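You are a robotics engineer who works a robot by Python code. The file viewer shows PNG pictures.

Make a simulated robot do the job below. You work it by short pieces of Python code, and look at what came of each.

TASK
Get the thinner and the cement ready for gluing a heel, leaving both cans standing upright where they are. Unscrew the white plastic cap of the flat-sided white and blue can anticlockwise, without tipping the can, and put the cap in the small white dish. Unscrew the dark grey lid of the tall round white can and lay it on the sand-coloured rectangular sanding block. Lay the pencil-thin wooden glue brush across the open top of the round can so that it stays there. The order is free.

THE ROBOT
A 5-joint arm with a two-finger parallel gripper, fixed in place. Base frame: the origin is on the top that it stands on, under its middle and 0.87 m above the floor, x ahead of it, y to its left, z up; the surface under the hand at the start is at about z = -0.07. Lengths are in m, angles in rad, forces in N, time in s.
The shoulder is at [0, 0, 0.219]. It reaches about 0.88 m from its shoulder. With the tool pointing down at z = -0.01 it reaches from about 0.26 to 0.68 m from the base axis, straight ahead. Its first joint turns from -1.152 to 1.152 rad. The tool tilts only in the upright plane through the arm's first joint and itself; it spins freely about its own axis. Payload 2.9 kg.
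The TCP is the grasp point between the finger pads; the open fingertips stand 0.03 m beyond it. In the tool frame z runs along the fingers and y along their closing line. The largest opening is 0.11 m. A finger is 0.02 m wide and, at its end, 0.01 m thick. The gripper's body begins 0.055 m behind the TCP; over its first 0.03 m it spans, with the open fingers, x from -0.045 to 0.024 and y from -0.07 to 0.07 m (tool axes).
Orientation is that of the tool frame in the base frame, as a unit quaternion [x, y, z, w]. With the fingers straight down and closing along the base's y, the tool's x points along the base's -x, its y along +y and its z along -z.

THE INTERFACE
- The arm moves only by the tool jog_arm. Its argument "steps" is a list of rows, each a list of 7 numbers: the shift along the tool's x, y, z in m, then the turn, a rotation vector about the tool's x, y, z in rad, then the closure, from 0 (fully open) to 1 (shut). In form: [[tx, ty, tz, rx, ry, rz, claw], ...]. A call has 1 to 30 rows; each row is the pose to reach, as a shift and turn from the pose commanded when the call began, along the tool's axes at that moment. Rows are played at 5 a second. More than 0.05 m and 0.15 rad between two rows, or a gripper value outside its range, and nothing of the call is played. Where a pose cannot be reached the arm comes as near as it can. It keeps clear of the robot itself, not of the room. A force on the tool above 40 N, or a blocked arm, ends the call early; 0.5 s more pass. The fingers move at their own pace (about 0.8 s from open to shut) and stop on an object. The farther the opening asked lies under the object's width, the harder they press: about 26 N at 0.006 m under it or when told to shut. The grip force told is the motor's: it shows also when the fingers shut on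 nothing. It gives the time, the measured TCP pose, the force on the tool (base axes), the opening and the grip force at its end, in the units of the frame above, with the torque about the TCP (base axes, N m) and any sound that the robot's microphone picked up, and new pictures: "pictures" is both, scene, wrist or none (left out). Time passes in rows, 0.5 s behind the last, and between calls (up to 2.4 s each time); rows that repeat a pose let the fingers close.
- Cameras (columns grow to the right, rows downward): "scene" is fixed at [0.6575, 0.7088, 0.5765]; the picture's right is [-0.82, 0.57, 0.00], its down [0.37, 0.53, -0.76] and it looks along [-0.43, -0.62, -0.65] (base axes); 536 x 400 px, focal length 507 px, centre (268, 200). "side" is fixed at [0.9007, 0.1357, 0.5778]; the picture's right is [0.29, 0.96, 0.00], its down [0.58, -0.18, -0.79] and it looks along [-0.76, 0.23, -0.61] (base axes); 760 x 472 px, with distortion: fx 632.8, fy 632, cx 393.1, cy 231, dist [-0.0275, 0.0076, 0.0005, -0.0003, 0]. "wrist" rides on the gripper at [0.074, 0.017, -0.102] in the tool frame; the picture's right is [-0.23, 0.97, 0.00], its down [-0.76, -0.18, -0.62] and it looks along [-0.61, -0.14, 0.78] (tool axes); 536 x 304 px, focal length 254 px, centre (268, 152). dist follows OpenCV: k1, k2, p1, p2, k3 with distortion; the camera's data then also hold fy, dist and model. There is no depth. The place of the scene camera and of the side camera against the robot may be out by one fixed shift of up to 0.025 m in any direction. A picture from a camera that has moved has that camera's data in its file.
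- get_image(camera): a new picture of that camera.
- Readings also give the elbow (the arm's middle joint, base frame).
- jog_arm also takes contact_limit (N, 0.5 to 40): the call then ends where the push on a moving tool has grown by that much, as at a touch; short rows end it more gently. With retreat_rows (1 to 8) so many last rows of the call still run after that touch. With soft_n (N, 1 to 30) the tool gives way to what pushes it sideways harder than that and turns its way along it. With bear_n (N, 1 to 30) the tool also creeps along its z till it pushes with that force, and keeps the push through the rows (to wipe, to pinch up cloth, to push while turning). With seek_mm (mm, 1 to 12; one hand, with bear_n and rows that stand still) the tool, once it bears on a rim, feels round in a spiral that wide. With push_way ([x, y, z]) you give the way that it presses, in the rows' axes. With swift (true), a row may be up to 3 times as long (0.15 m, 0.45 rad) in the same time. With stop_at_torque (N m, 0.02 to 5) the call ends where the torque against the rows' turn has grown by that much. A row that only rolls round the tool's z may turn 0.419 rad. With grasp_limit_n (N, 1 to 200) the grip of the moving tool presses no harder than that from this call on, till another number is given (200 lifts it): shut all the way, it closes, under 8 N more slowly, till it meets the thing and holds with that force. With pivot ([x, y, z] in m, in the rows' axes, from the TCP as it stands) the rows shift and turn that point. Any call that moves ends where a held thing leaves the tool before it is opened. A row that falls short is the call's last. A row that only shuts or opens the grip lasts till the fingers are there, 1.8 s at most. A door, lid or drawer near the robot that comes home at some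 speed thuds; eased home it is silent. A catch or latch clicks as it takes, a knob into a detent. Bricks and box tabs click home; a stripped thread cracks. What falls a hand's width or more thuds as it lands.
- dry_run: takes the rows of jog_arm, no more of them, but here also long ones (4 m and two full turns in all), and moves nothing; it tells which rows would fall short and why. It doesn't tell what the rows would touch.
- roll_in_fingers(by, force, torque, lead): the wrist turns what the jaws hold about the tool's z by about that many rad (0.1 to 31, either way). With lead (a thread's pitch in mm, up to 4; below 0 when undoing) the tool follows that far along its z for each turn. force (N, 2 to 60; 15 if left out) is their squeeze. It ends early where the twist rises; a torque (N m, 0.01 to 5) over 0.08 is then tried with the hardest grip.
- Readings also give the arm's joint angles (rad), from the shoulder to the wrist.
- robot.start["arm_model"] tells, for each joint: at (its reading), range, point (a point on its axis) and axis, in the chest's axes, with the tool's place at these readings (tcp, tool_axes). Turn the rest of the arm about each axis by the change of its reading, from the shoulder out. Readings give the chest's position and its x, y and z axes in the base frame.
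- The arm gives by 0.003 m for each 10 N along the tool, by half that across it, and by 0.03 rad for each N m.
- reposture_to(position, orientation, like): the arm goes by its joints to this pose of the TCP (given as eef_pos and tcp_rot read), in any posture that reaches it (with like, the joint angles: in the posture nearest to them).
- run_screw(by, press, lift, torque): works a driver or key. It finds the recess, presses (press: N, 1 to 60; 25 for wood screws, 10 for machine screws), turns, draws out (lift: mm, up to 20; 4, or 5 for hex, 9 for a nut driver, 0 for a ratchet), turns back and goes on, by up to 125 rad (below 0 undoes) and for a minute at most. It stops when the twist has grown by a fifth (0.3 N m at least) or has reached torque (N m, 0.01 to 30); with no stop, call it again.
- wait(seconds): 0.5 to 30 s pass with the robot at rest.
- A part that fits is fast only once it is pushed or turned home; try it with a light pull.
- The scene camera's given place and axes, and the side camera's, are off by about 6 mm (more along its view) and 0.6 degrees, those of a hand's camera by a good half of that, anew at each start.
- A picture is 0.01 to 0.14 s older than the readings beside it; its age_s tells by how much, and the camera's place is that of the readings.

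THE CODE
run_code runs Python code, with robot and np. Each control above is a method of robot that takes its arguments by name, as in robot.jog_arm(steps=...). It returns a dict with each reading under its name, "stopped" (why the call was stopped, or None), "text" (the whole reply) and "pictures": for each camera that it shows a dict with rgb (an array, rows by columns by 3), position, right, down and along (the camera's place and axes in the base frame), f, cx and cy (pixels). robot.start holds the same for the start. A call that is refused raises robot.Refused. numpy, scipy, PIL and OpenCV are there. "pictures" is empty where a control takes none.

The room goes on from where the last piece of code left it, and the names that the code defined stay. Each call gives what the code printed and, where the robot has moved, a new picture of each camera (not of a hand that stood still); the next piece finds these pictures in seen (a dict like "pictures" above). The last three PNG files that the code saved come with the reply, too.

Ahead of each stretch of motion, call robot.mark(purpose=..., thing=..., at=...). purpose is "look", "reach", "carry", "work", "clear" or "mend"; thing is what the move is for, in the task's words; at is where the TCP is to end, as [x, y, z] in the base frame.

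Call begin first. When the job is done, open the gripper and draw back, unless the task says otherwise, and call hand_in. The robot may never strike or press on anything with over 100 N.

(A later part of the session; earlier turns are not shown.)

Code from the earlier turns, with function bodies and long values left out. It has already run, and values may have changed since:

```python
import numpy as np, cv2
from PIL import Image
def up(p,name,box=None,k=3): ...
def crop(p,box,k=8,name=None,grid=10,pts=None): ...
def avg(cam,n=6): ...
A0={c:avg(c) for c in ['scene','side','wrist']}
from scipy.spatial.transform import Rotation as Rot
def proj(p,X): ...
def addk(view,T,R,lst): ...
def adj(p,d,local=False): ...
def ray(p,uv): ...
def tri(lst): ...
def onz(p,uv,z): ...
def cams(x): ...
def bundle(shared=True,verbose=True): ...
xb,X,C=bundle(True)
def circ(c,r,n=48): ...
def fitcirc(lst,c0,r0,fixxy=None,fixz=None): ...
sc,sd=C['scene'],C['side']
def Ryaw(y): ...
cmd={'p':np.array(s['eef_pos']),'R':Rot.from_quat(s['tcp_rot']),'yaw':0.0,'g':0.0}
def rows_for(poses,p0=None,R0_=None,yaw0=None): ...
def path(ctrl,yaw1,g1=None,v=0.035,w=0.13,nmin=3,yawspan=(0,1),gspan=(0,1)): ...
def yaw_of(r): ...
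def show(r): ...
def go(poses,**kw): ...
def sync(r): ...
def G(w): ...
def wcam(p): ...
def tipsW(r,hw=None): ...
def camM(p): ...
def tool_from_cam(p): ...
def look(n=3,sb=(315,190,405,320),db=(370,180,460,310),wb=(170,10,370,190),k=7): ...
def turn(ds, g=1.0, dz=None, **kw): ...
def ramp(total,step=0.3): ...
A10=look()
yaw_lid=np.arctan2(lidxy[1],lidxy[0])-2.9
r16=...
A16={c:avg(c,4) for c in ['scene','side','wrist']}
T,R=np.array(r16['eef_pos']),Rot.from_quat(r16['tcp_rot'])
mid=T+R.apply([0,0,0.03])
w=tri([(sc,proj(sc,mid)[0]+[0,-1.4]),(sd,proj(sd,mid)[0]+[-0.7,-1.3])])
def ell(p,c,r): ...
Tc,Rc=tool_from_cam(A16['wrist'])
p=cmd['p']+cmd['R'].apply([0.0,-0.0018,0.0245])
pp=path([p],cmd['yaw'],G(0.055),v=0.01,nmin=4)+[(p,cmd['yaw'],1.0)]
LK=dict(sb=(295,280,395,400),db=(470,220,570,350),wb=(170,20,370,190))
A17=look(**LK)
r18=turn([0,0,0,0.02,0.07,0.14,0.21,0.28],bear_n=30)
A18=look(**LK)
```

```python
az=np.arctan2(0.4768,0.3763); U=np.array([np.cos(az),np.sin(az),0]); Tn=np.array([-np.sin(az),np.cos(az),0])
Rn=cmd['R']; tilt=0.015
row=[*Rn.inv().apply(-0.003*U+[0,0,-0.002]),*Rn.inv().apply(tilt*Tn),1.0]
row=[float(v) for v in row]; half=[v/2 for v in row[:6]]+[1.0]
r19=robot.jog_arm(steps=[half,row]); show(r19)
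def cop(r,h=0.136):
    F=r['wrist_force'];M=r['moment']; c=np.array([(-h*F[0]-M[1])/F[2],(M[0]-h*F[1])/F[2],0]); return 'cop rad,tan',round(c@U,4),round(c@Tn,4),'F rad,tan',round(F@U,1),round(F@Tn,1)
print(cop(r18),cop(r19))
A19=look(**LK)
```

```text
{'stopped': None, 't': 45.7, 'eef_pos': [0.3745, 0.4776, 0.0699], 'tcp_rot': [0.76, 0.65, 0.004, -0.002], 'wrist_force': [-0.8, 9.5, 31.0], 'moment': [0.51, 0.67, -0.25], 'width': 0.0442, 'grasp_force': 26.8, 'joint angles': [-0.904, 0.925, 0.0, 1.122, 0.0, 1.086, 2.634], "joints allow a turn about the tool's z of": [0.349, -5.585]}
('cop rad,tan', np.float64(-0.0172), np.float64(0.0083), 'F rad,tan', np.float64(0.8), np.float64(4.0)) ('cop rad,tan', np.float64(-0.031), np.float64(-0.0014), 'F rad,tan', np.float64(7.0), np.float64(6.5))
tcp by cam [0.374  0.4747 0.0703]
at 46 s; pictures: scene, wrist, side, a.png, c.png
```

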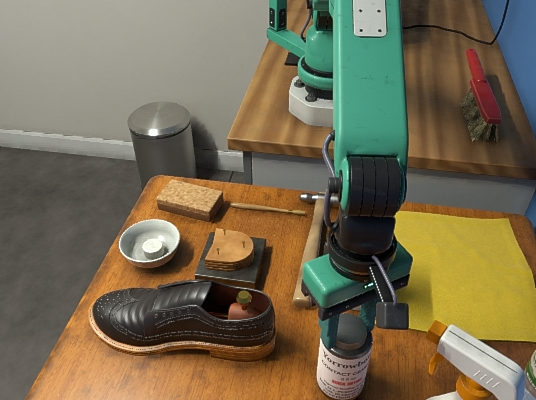

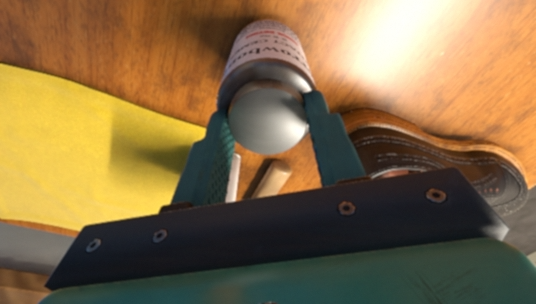

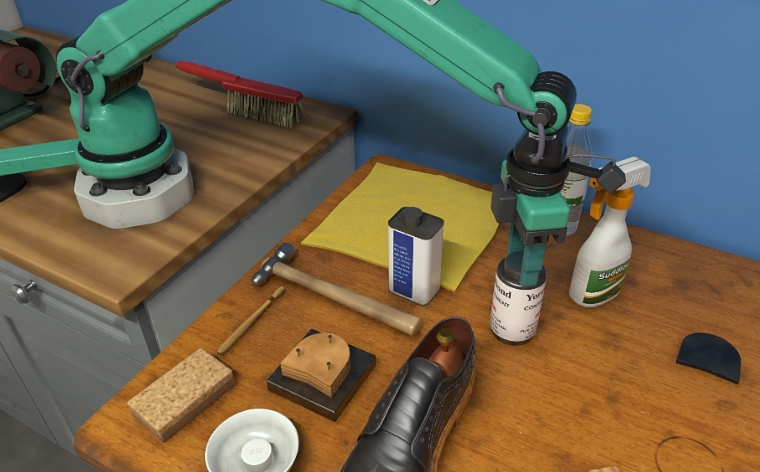

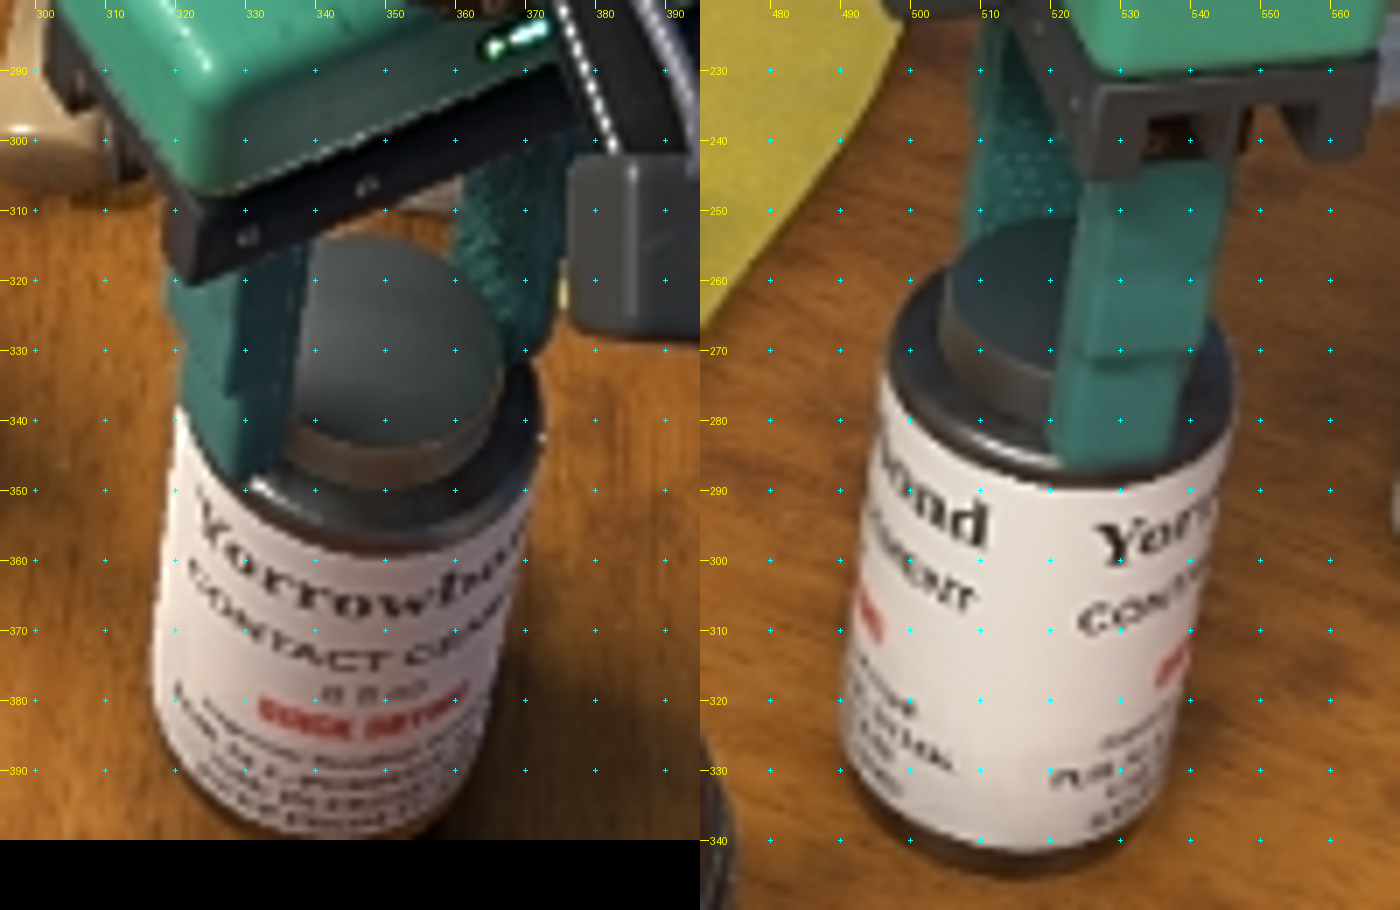

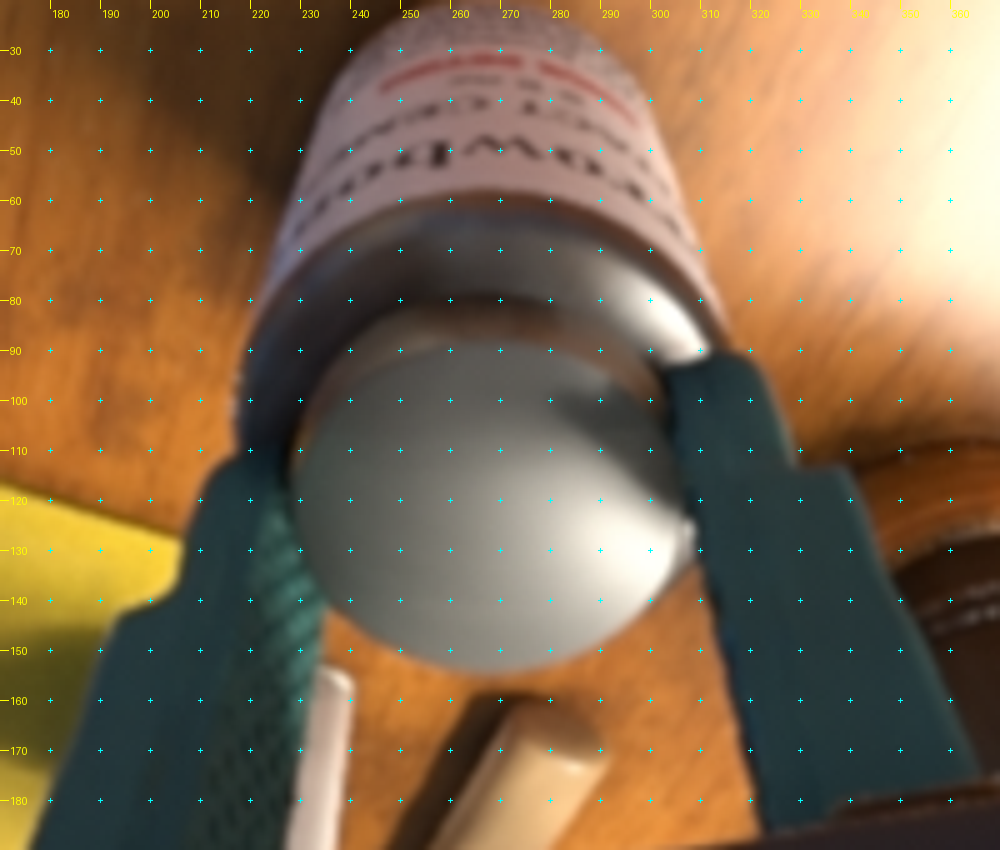

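```python
def nudge(dw,rv=(0,0,0)):
    return [*map(float,Rn.inv().apply(dw)),*map(float,Rn.inv().apply(rv)),1.0]
r20=robot.jog_arm(steps=[nudge(0.001*U+0.001*Tn+[0,0,-0.002])]*3); show(r20); print(cop(r20))
Fz=r20['mean force'][2] if 'mean force' in r20 else r20['wrist_force'][2]
Fz=max(Fz,r20['wrist_force'][2])
more=float(np.clip((37-Fz)*0.0004,-0.001,0.0015)); print(more)
r21=turn([0.01,0.05,0.11,0.17,0.21],dz=[-more]*5); print(cop(r21))
A21=look(**LK)
```

```text
{'stopped': None, 't': 46.3, 'eef_pos': [0.3751, 0.478, 0.0695], 'tcp_rot': [0.761, 0.649, 0.001, 0.0], 'wrist_force': [-0.3, 4.0, 38.1], 'mean force': [0.03, 5.25, 37.12], 'moment': [0.13, 0.54, -0.21], 'width': 0.0442, 'grasp_force': 25.7, 'joint angles': [-0.906, 0.934, 0.0, 1.107, 0.0, 1.101, 2.632], "joints allow a turn about the tool's z of": [0.349, -5.585]}
('cop rad,tan', np.float64(-0.0166), np.float64(0.0036), 'F rad,tan', np.float64(3.0), np.float64(2.7))
-0.0004400000000000006
{'stopped': None, 't': 47.7, 'eef_pos': [0.3743, 0.476, 0.0695], 'tcp_rot': [0.694, 0.72, 0.0, -0.001], 'wrist_force': [-1.3, 2.1, 37.3], 'moment': [0.08, 0.41, -0.5], 'width': 0.0442, 'grasp_force': 25.8, 'joint angles': [-0.906, 0.93, 0.0, 1.114, 0.0, 1.098, 2.436], "joints allow a turn about the tool's z of": [0.524, -5.411]}
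('cop rad,tan', np.float64(-0.0082), np.float64(0.0015), 'F rad,tan', np.float64(0.8), np.float64(2.3))
tcp by cam [0.3744 0.4763 0.069 ]
at 48 s; pictures: scene, wrist, side, a.png, c.png
```

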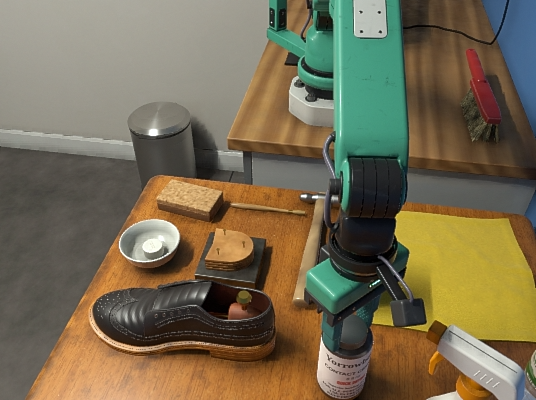

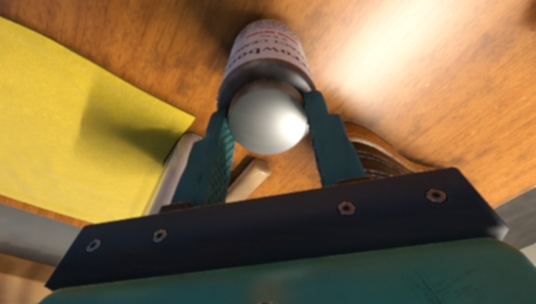

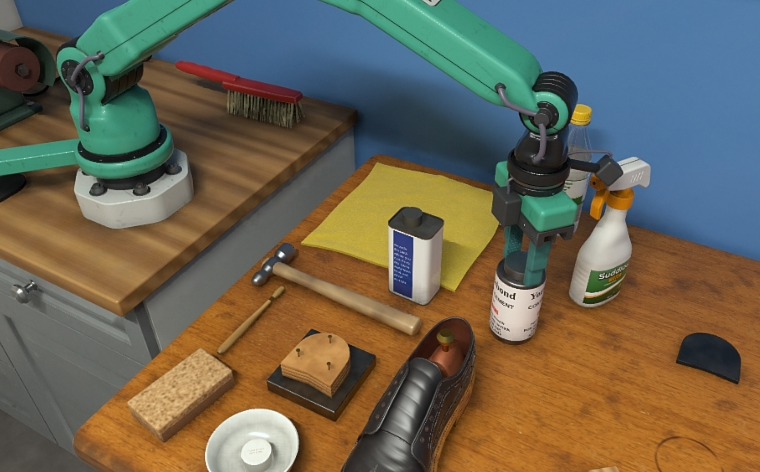

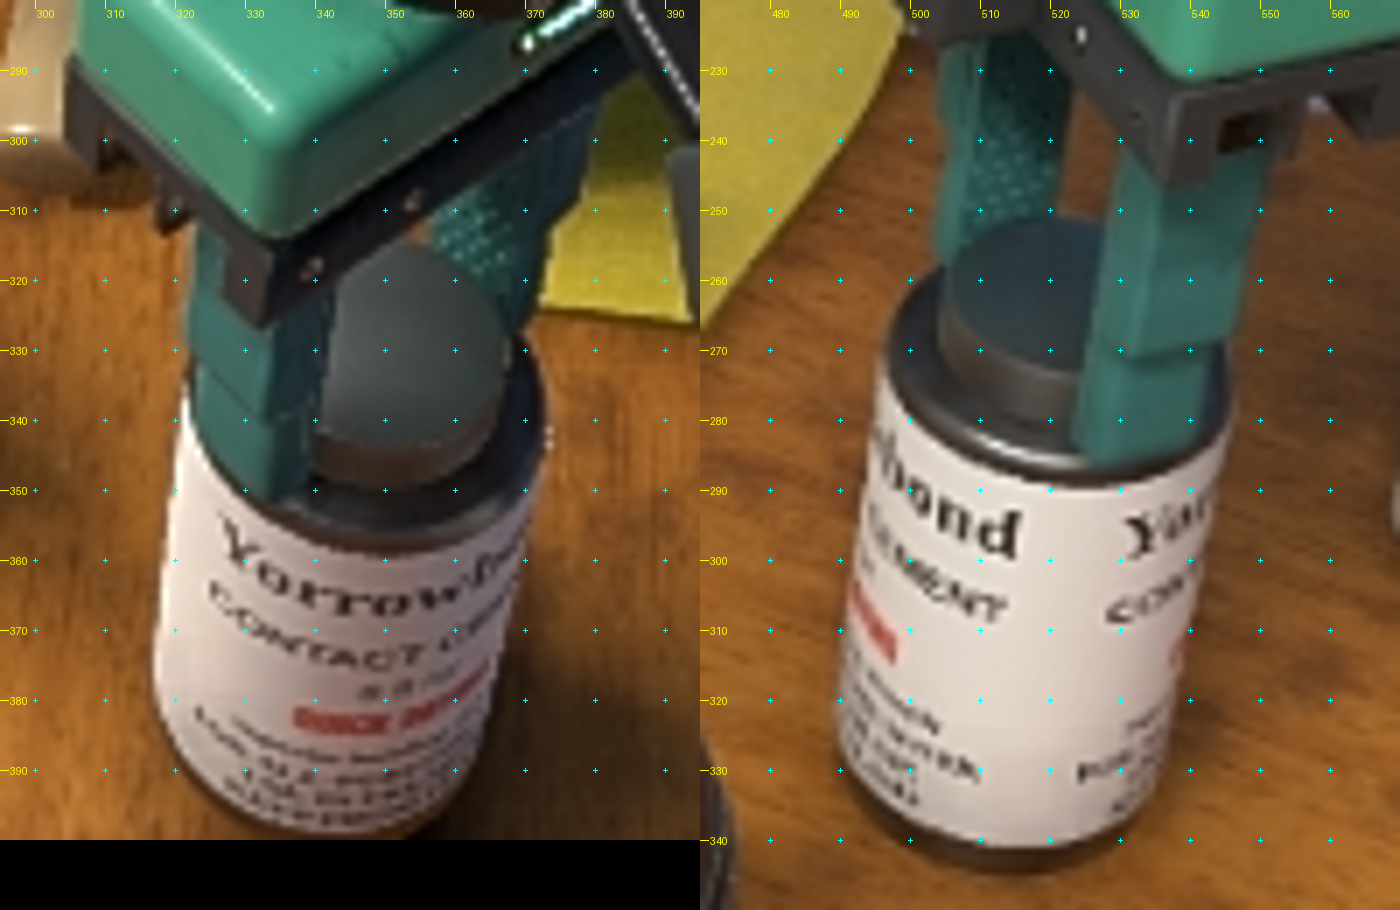

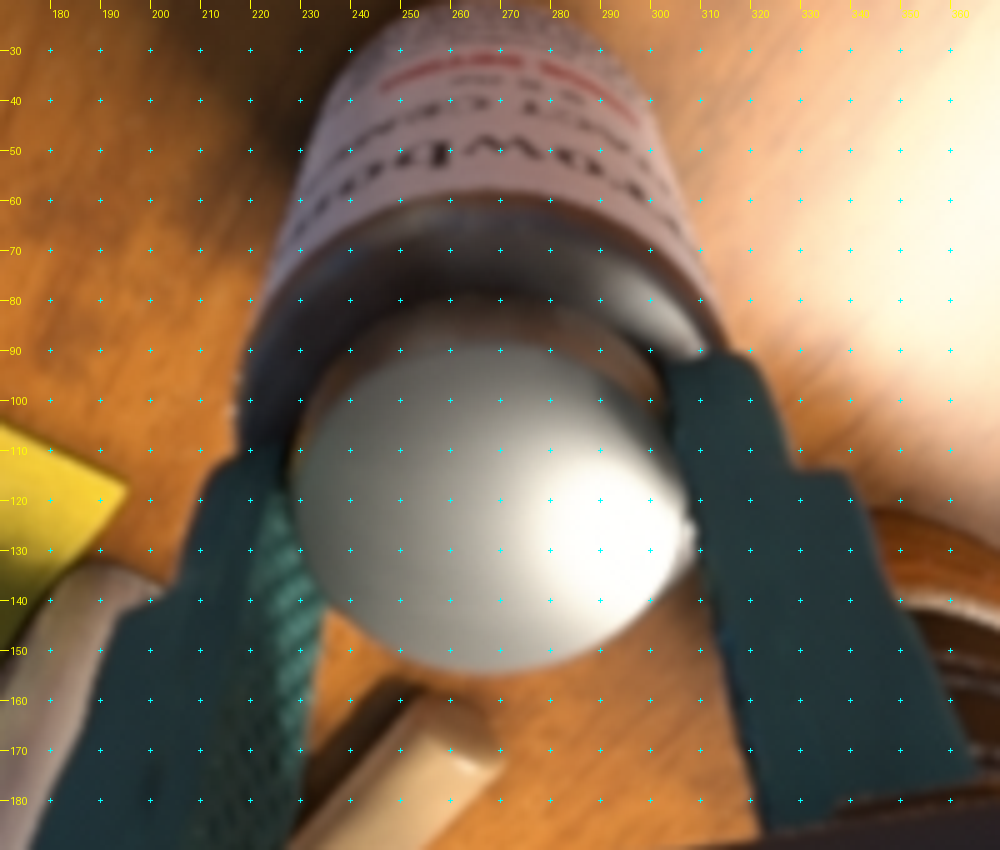

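```python
def shift(a,b,box):
    x0,y0,x1,y1=box
    ga=cv2.cvtColor(a['rgb'],cv2.COLOR_RGB2GRAY).astype(np.float32); gb=cv2.cvtColor(b['rgb'],cv2.COLOR_RGB2GRAY).astype(np.float32)
    ga=ga/cv2.GaussianBlur(ga,(0,0),4); gb=gb/cv2.GaussianBlur(gb,(0,0),4)
    Wm=np.array([[1,0,x0],[0,1,y0]],np.float32)
    cc,Wm=cv2.findTransformECC(ga[y0:y1,x0:x1],gb,Wm,cv2.MOTION_TRANSLATION,(3,100,1e-6),None,1)
    return round(cc,3),(Wm[:,2]-[x0,y0]).round(2)
for A in (A18,A19,A21): print(shift(A17['wrist'],A['wrist'],(248,28,290,54)))
Tc,Rc=tool_from_cam(A21['wrist'])
for z in (0.018,0.020,0.022): print(z,ell(wcam(A21['wrist']),Tc+Rc.apply([0,0,z]),0.0222),'obs before press',[228,86.5,308,153],'now',[228,88,308,154.7])
ims=[crop(A['side'],(490,245,552,300),11,grid=0) for A in (A17,A21)]+[crop(A['scene'],(315,308,377,363),11,grid=0) for A in (A17,A21)]
im=Image.new('RGB',(682*2,605*2))
for i,q in enumerate(ims): im.paste(q.point(lambda v:min(255,int(255*(v/255)**0.6))),((i%2)*682,(i//2)*605))
im.save('a.png')
crop(A21['wrist'],(205,50,335,165),10,grid=0).point(lambda v:min(255,int(255*(v/255)**0.55))).save('b.png')
```

```text
(0.982, array([0.07, 1.17]))
(0.99, array([0.05, 1.03]))
(0.986, array([0.13, 1.02]))
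0.018 [224.5234  90.0276 304.2212 157.5778] obs before press [228, 86.5, 308, 153] now [228, 88, 308, 154.7]
0.02 [224.9841  88.3425 303.8065 155.5172] obs before press [228, 86.5, 308, 153] now [228, 88, 308, 154.7]
0.022 [225.4347  86.6974 303.4008 153.4971] obs before press [228, 86.5, 308, 153] now [228, 88, 308, 154.7]
at 48 s; pictures: a.png, b.png
```

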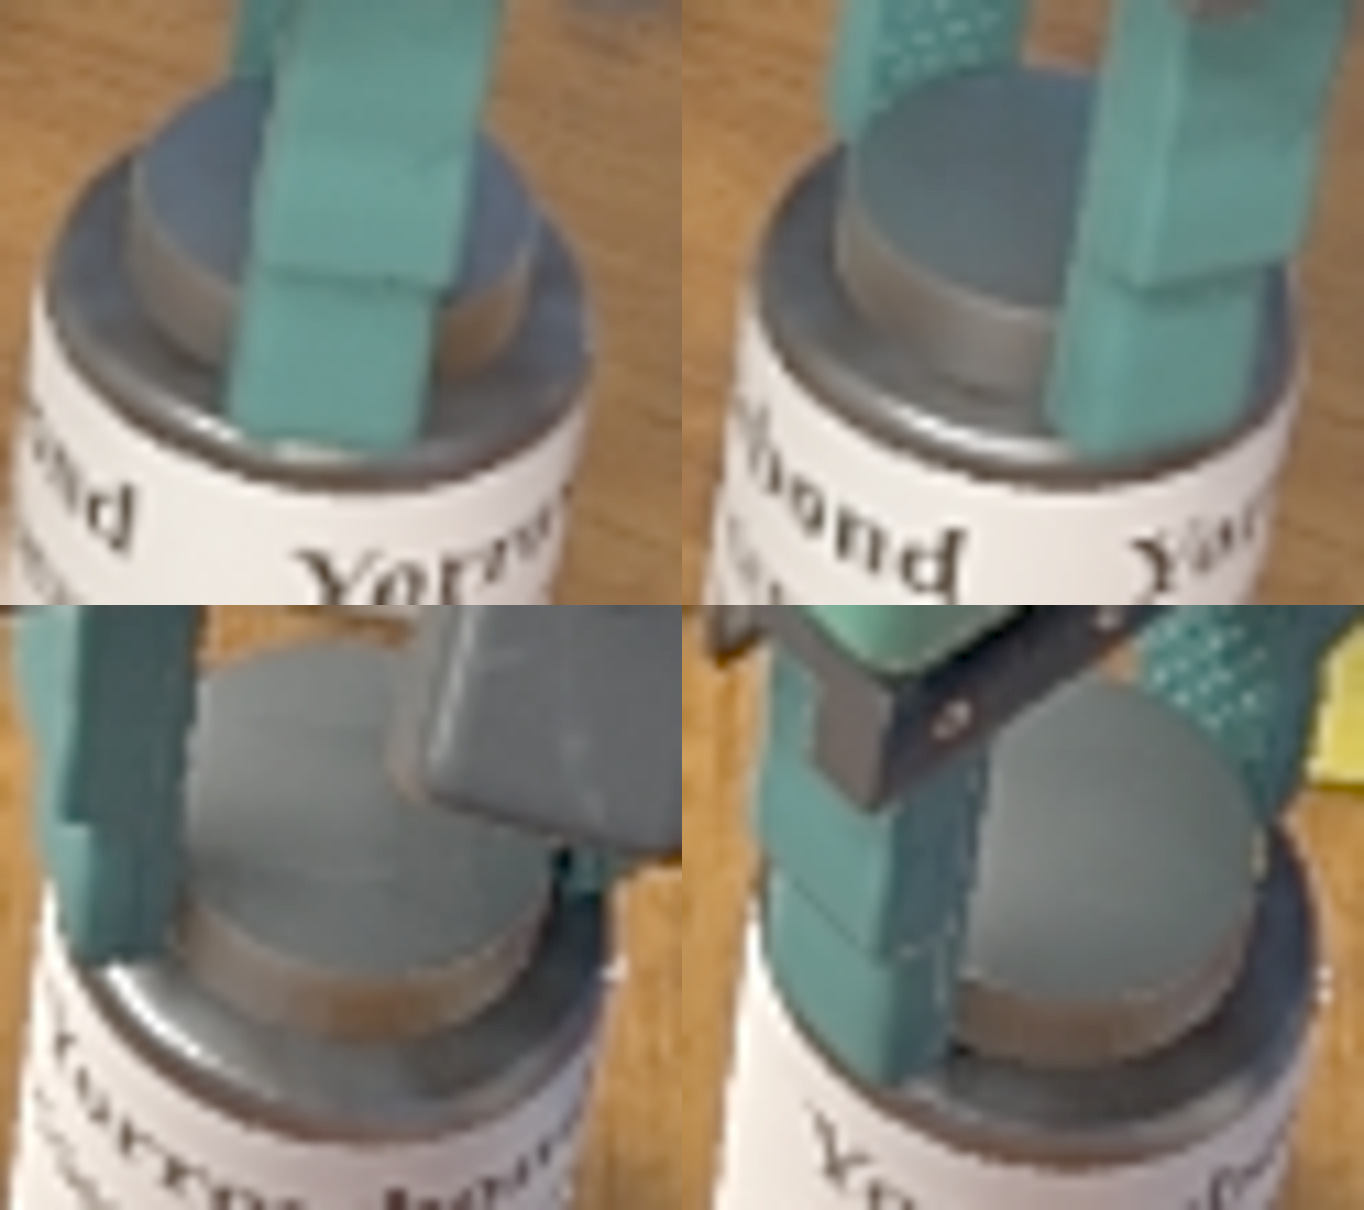

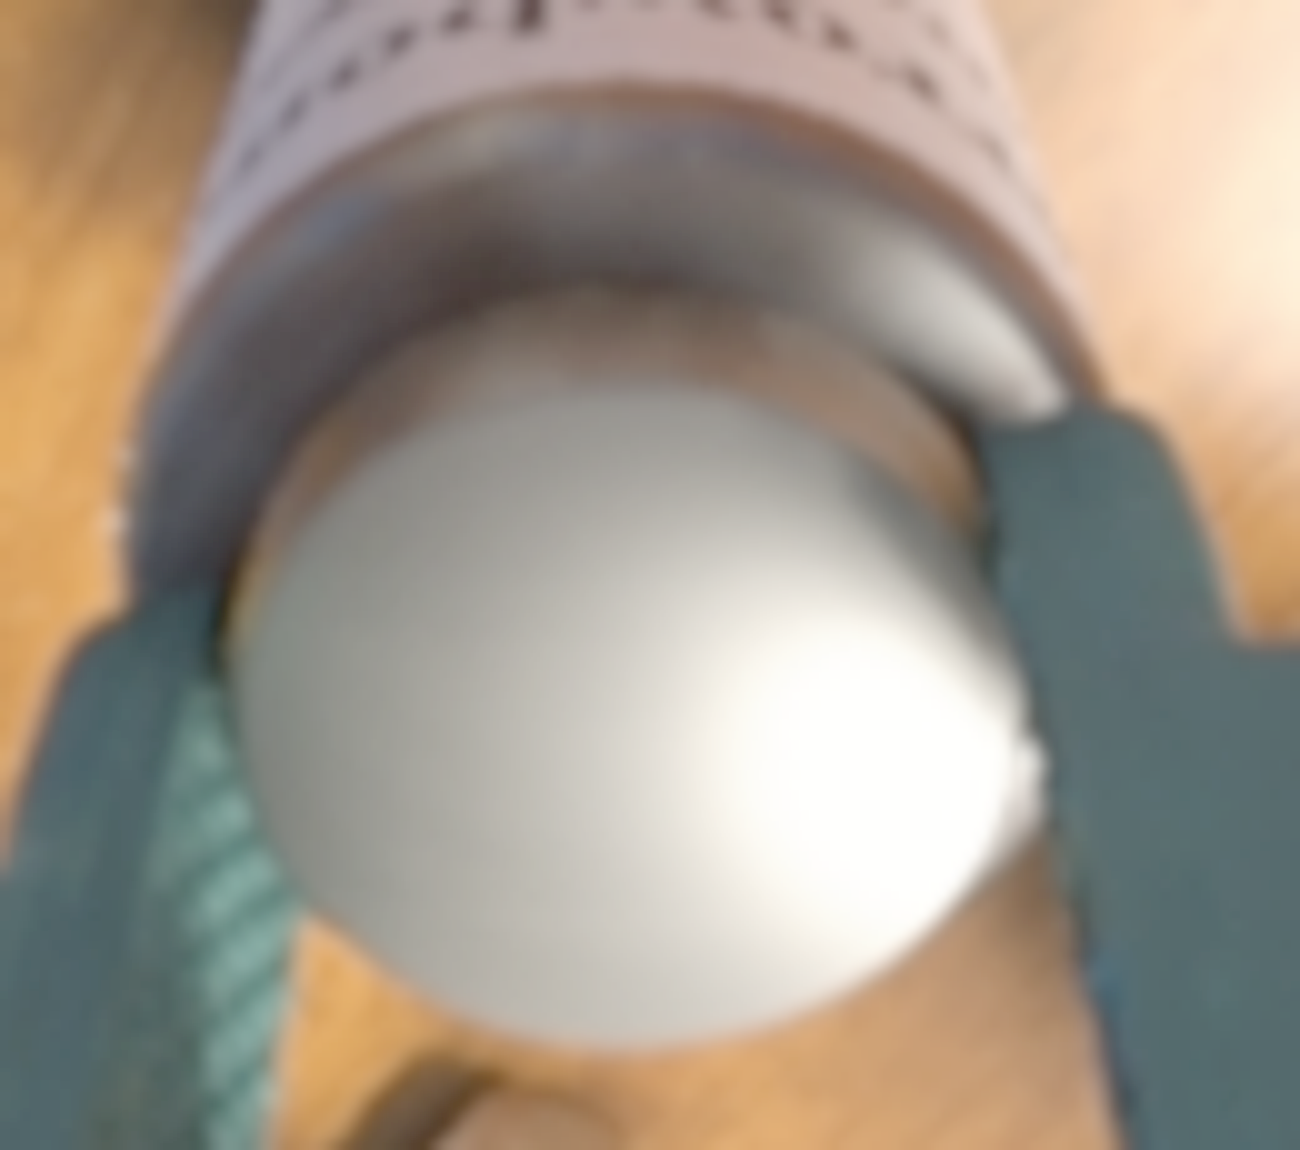

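```python
from scipy.ndimage import gaussian_filter1d, map_coordinates
def edge(p,a,b,wd=4,ch=None,sgn=0):
    a=np.array(a,float);b=np.array(b,float);L=np.linalg.norm(b-a);d=(b-a)/L;n=np.array([-d[1],d[0]])
    g=p['rgb'].astype(float); g=g.mean(2) if ch is None else g@np.array(ch,float)
    t=np.arange(0,L,0.05); pr=0
    for o in np.linspace(-wd,wd,9):
        q=a+np.outer(t,d)+o*n-0.5; pr=pr+map_coordinates(g,[q[:,1],q[:,0]],order=3)
    gr=gaussian_filter1d(pr,12,order=1); i=np.argmax(np.abs(gr) if sgn==0 else sgn*gr); return (a+t[i]*d).round(2)
for nm,A in (('0N',A17),('30N',A18),('31N',A19),('37N',A21)):
    w=A['wrist']
    print(nm,'foot',edge(w,(266,12),(266,25),3,(-.5,0,1),1)[1],'label top',edge(w,(268,54),(268,62),4,None,-1)[1],'lid far',edge(w,(277,147),(277,157),2,(1,0,-1),1)[1])
Tc,Rc=tool_from_cam(A17['wrist']); wc=wcam(A17['wrist'])
pts=np.array([[0.0305,0.007,0.135],[0.0305,0.007,0.07],[0.0305,0.007,0.040],[-0.0215,-0.001,0.0222]])
b=proj(wc,Tc+Rc.apply(pts)); print(b[:,1])
print('per mm up',(proj(wc,Tc+Rc.apply(pts-[0,0,.001]))-b)[:,1]); print('per mm -x',(proj(wc,Tc+Rc.apply(pts-[.001,0,0]))-b)[:,1])
print('per .01 tilt',(proj(wc,Tc+Rc.apply(Rot.from_rotvec([0,-.01,0]).apply(pts-[0,0,.026])+[0,0,.026]))-b)[:,1])
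ims=[crop(A0['side'],(490,245,552,300),11,grid=0),crop(A0['scene'],(315,308,377,363),11,grid=0),crop(A0['wrist'],(440,0,502,55),11,grid=0),crop(A16['wrist'],(215,35,317,135),6,grid=0)]
im=Image.new('RGB',(682*2,605*2))
for i,q in enumerate(ims): im.paste(q.point(lambda v:min(255,int(255*(v/255)**0.6))),((i%2)*682,(i//2)*605))
im.save('a.png')
```

```text
0N foot 18.65 label top 56.85 lid far 152.35
30N foot 20.65 label top 57.95 lid far 153.95
31N foot 19.7 label top 57.9 lid far 153.9
37N foot 19.6 label top 57.95 lid far 153.95
[ 20.1562  41.9689  57.3812 151.9935]
per mm up [0.2569 0.4421 0.6032 1.0007]
per mm -x [1.2719 1.5856 1.7839 1.2149]
per .01 tilt [1.3101 0.5677 0.0709 0.1664]
at 48 s; pictures: a.png
```

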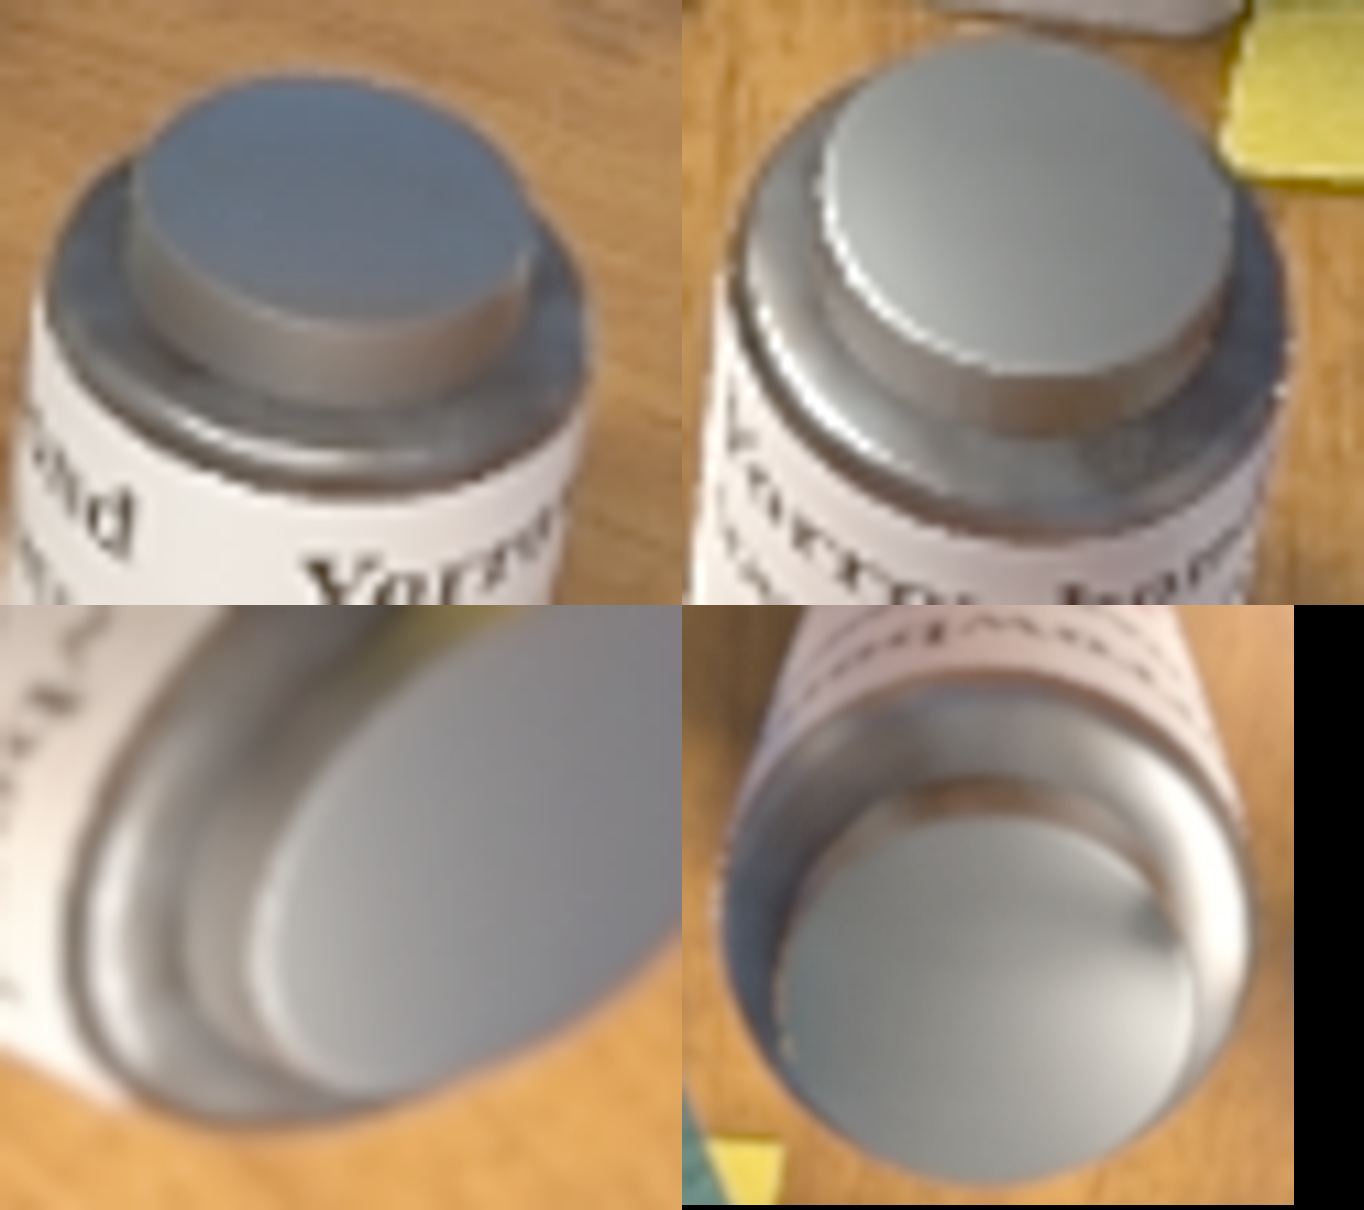

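```python
robot.mark(purpose='mend',thing='tall round white can',at=[0.375,0.473,0.070])
Rc_=Rot.from_rotvec(0.015*Tn)*Ryaw(yaw_lid+0.49)
rows=[]
for f,yy in [(0.4,0.48),(0.8,0.47),(1,0.46),(1,0.40),(1,0.27),(1,0.14),(1,0.04),(1,0.0)]:
    Rt=Rot.from_rotvec(0.015*(1-f)*Tn)*Ryaw(yaw_lid+yy)
    rows.append([*map(float,Rc_.inv().apply(f*(0.002*U-0.001*Tn))),*map(float,(Rc_.inv()*Rt).as_rotvec()),1.0])
r22=robot.jog_arm(steps=rows,bear_n=3); show(r22); sync(r22)
if r22['stopped'] is None and r22['wrist_force'][2]<8:
    robot.mark(purpose='mend',thing='dark grey lid of the round can',at=[0.375,0.473,0.084])
    r23=turn([0]*4,g=[G(0.052),G(0.052),G(0.052),G(0.052)],dz=[0.001,0.006,0.012,0.016])
    r23=turn([0],g=G(0.035))
A23=look(**LK)
```

```text
{'stopped': None, 't': 49.7, 'eef_pos': [0.375, 0.473, 0.0697], 'tcp_rot': [0.841, 0.542, 0.0, 0.0], 'wrist_force': [0.0, -0.3, 3.8], 'moment': [0.0, 0.03, 0.07], 'width': 0.0442, 'grasp_force': 26.0, 'joint angles': [-0.902, 0.922, 0.0, 1.127, 0.0, 1.093, 2.899], "joints allow a turn about the tool's z of": [0.0, -5.76]}
{'stopped': None, 't': 50.8, 'eef_pos': [0.3742, 0.4725, 0.0842], 'tcp_rot': [0.841, 0.541, 0.0, 0.0], 'wrist_force': [-0.4, 0.9, 0.3], 'moment': [0.02, 0.02, -0.03], 'width': 0.0517, 'grasp_force': 0.0, 'joint angles': [-0.901, 0.901, 0.0, 1.122, 0.0, 1.117, 2.899], "joints allow a turn about the tool's z of": [0.0, -5.76]}
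{'stopped': None, 't': 51.3, 'eef_pos': [0.3743, 0.4725, 0.0843], 'tcp_rot': [0.841, 0.541, 0.0, 0.0], 'wrist_force': [-0.2, 0.5, -0.3], 'mean force': [0.01, -0.13, -0.11], 'moment': [-0.02, -0.02, 0.0], 'width': 0.0348, 'grasp_force': 0.0, 'joint angles': [-0.901, 0.901, 0.0, 1.122, 0.0, 1.117, 2.899], "joints allow a turn about the tool's z of": [0.0, -5.76]}
tcp by cam [0.3743 0.4714 0.083 ]
at 51 s; pictures: scene, wrist, side, a.png, c.png
```

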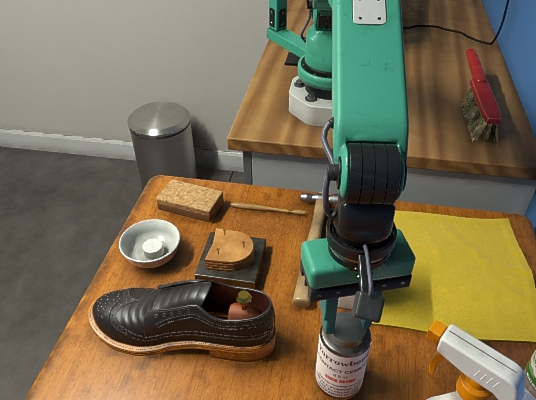

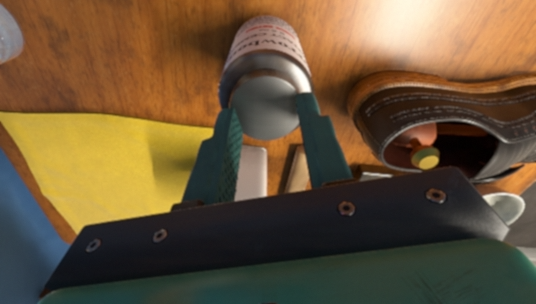

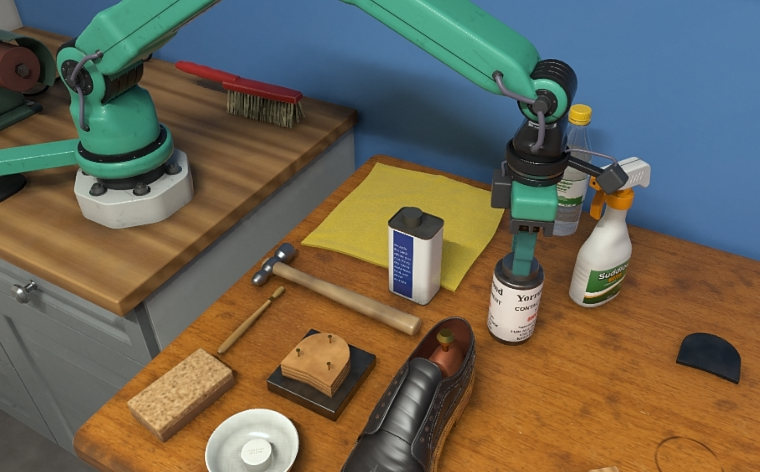

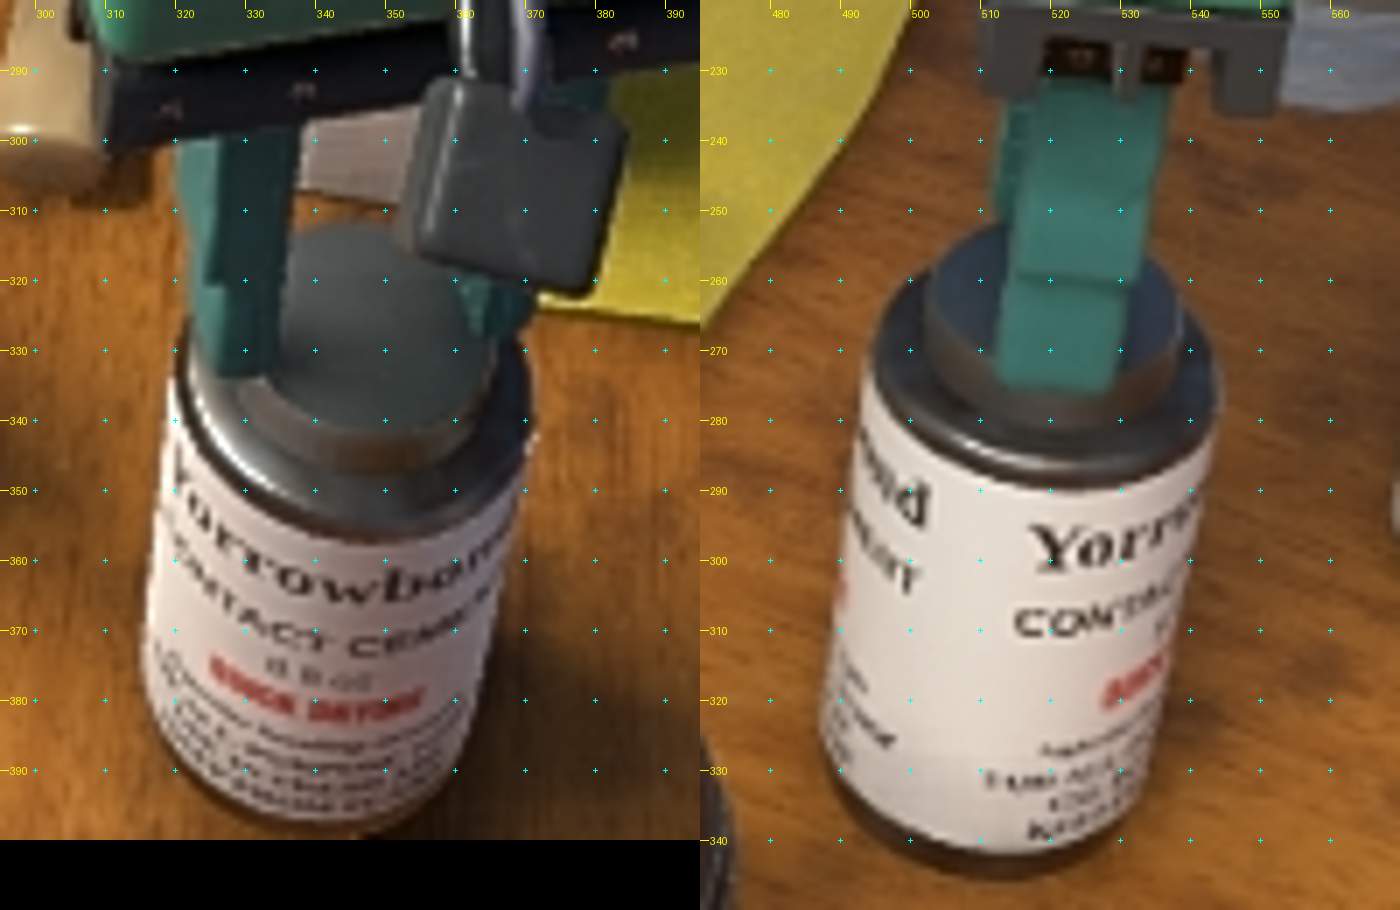

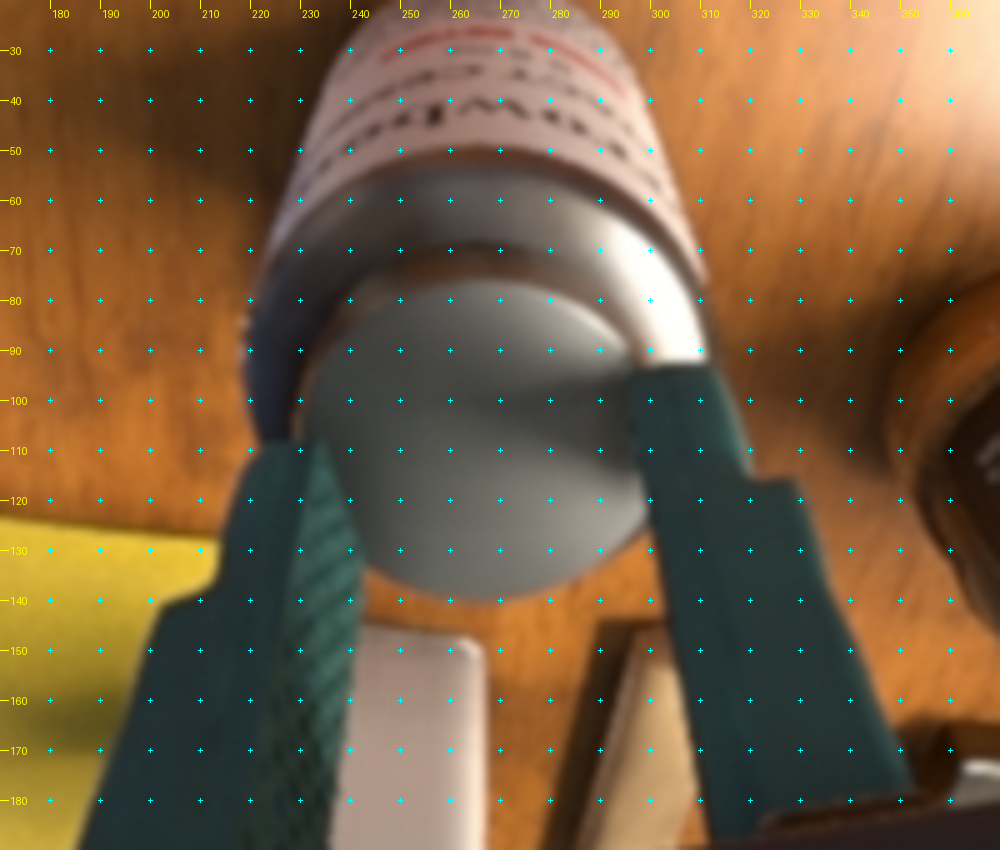

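```python
robot.mark(purpose='work',thing='dark grey lid of the round can',at=[0.375,0.473,0.080])
Rn=Ryaw(yaw_lid); acc={'d':np.zeros(3),'tilt':0.0}
base=Rn.apply([0.0007,-0.0008,0.0045])
def load(mm): return -0.00038*mm*U+np.array([0,0,-0.001*mm]), 0.0015*mm
rows=[nudge(base*0.6),nudge(base)]
for mm in (2.5,5,7.5,9):
    d,t=load(mm); rows.append(nudge(base+d,t*Tn))
r24=robot.jog_arm(steps=rows); show(r24); print(cop(r24,0.146)); acc['d']+=d; acc['tilt']+=t
A24=look(**LK)
```

```text
{'stopped': None, 't': 53.0, 'eef_pos': [0.3732, 0.4734, 0.0815], 'tcp_rot': [0.841, 0.541, 0.0, 0.0], 'wrist_force': [2.8, 0.3, 19.5], 'moment': [0.01, -0.13, 0.06], 'width': 0.0, 'grasp_force': 20.2, 'joint angles': [-0.902, 0.904, 0.0, 1.122, 0.0, 1.115, 2.902], "joints allow a turn about the tool's z of": [0.0, -5.76]}
('cop rad,tan', np.float64(-0.0102), np.float64(0.0101), 'F rad,tan', np.float64(2.0), np.float64(-2.0))
tcp by cam [0.3739 0.4734 0.0824]
at 53 s; pictures: scene, wrist, side, a.png, c.png
```

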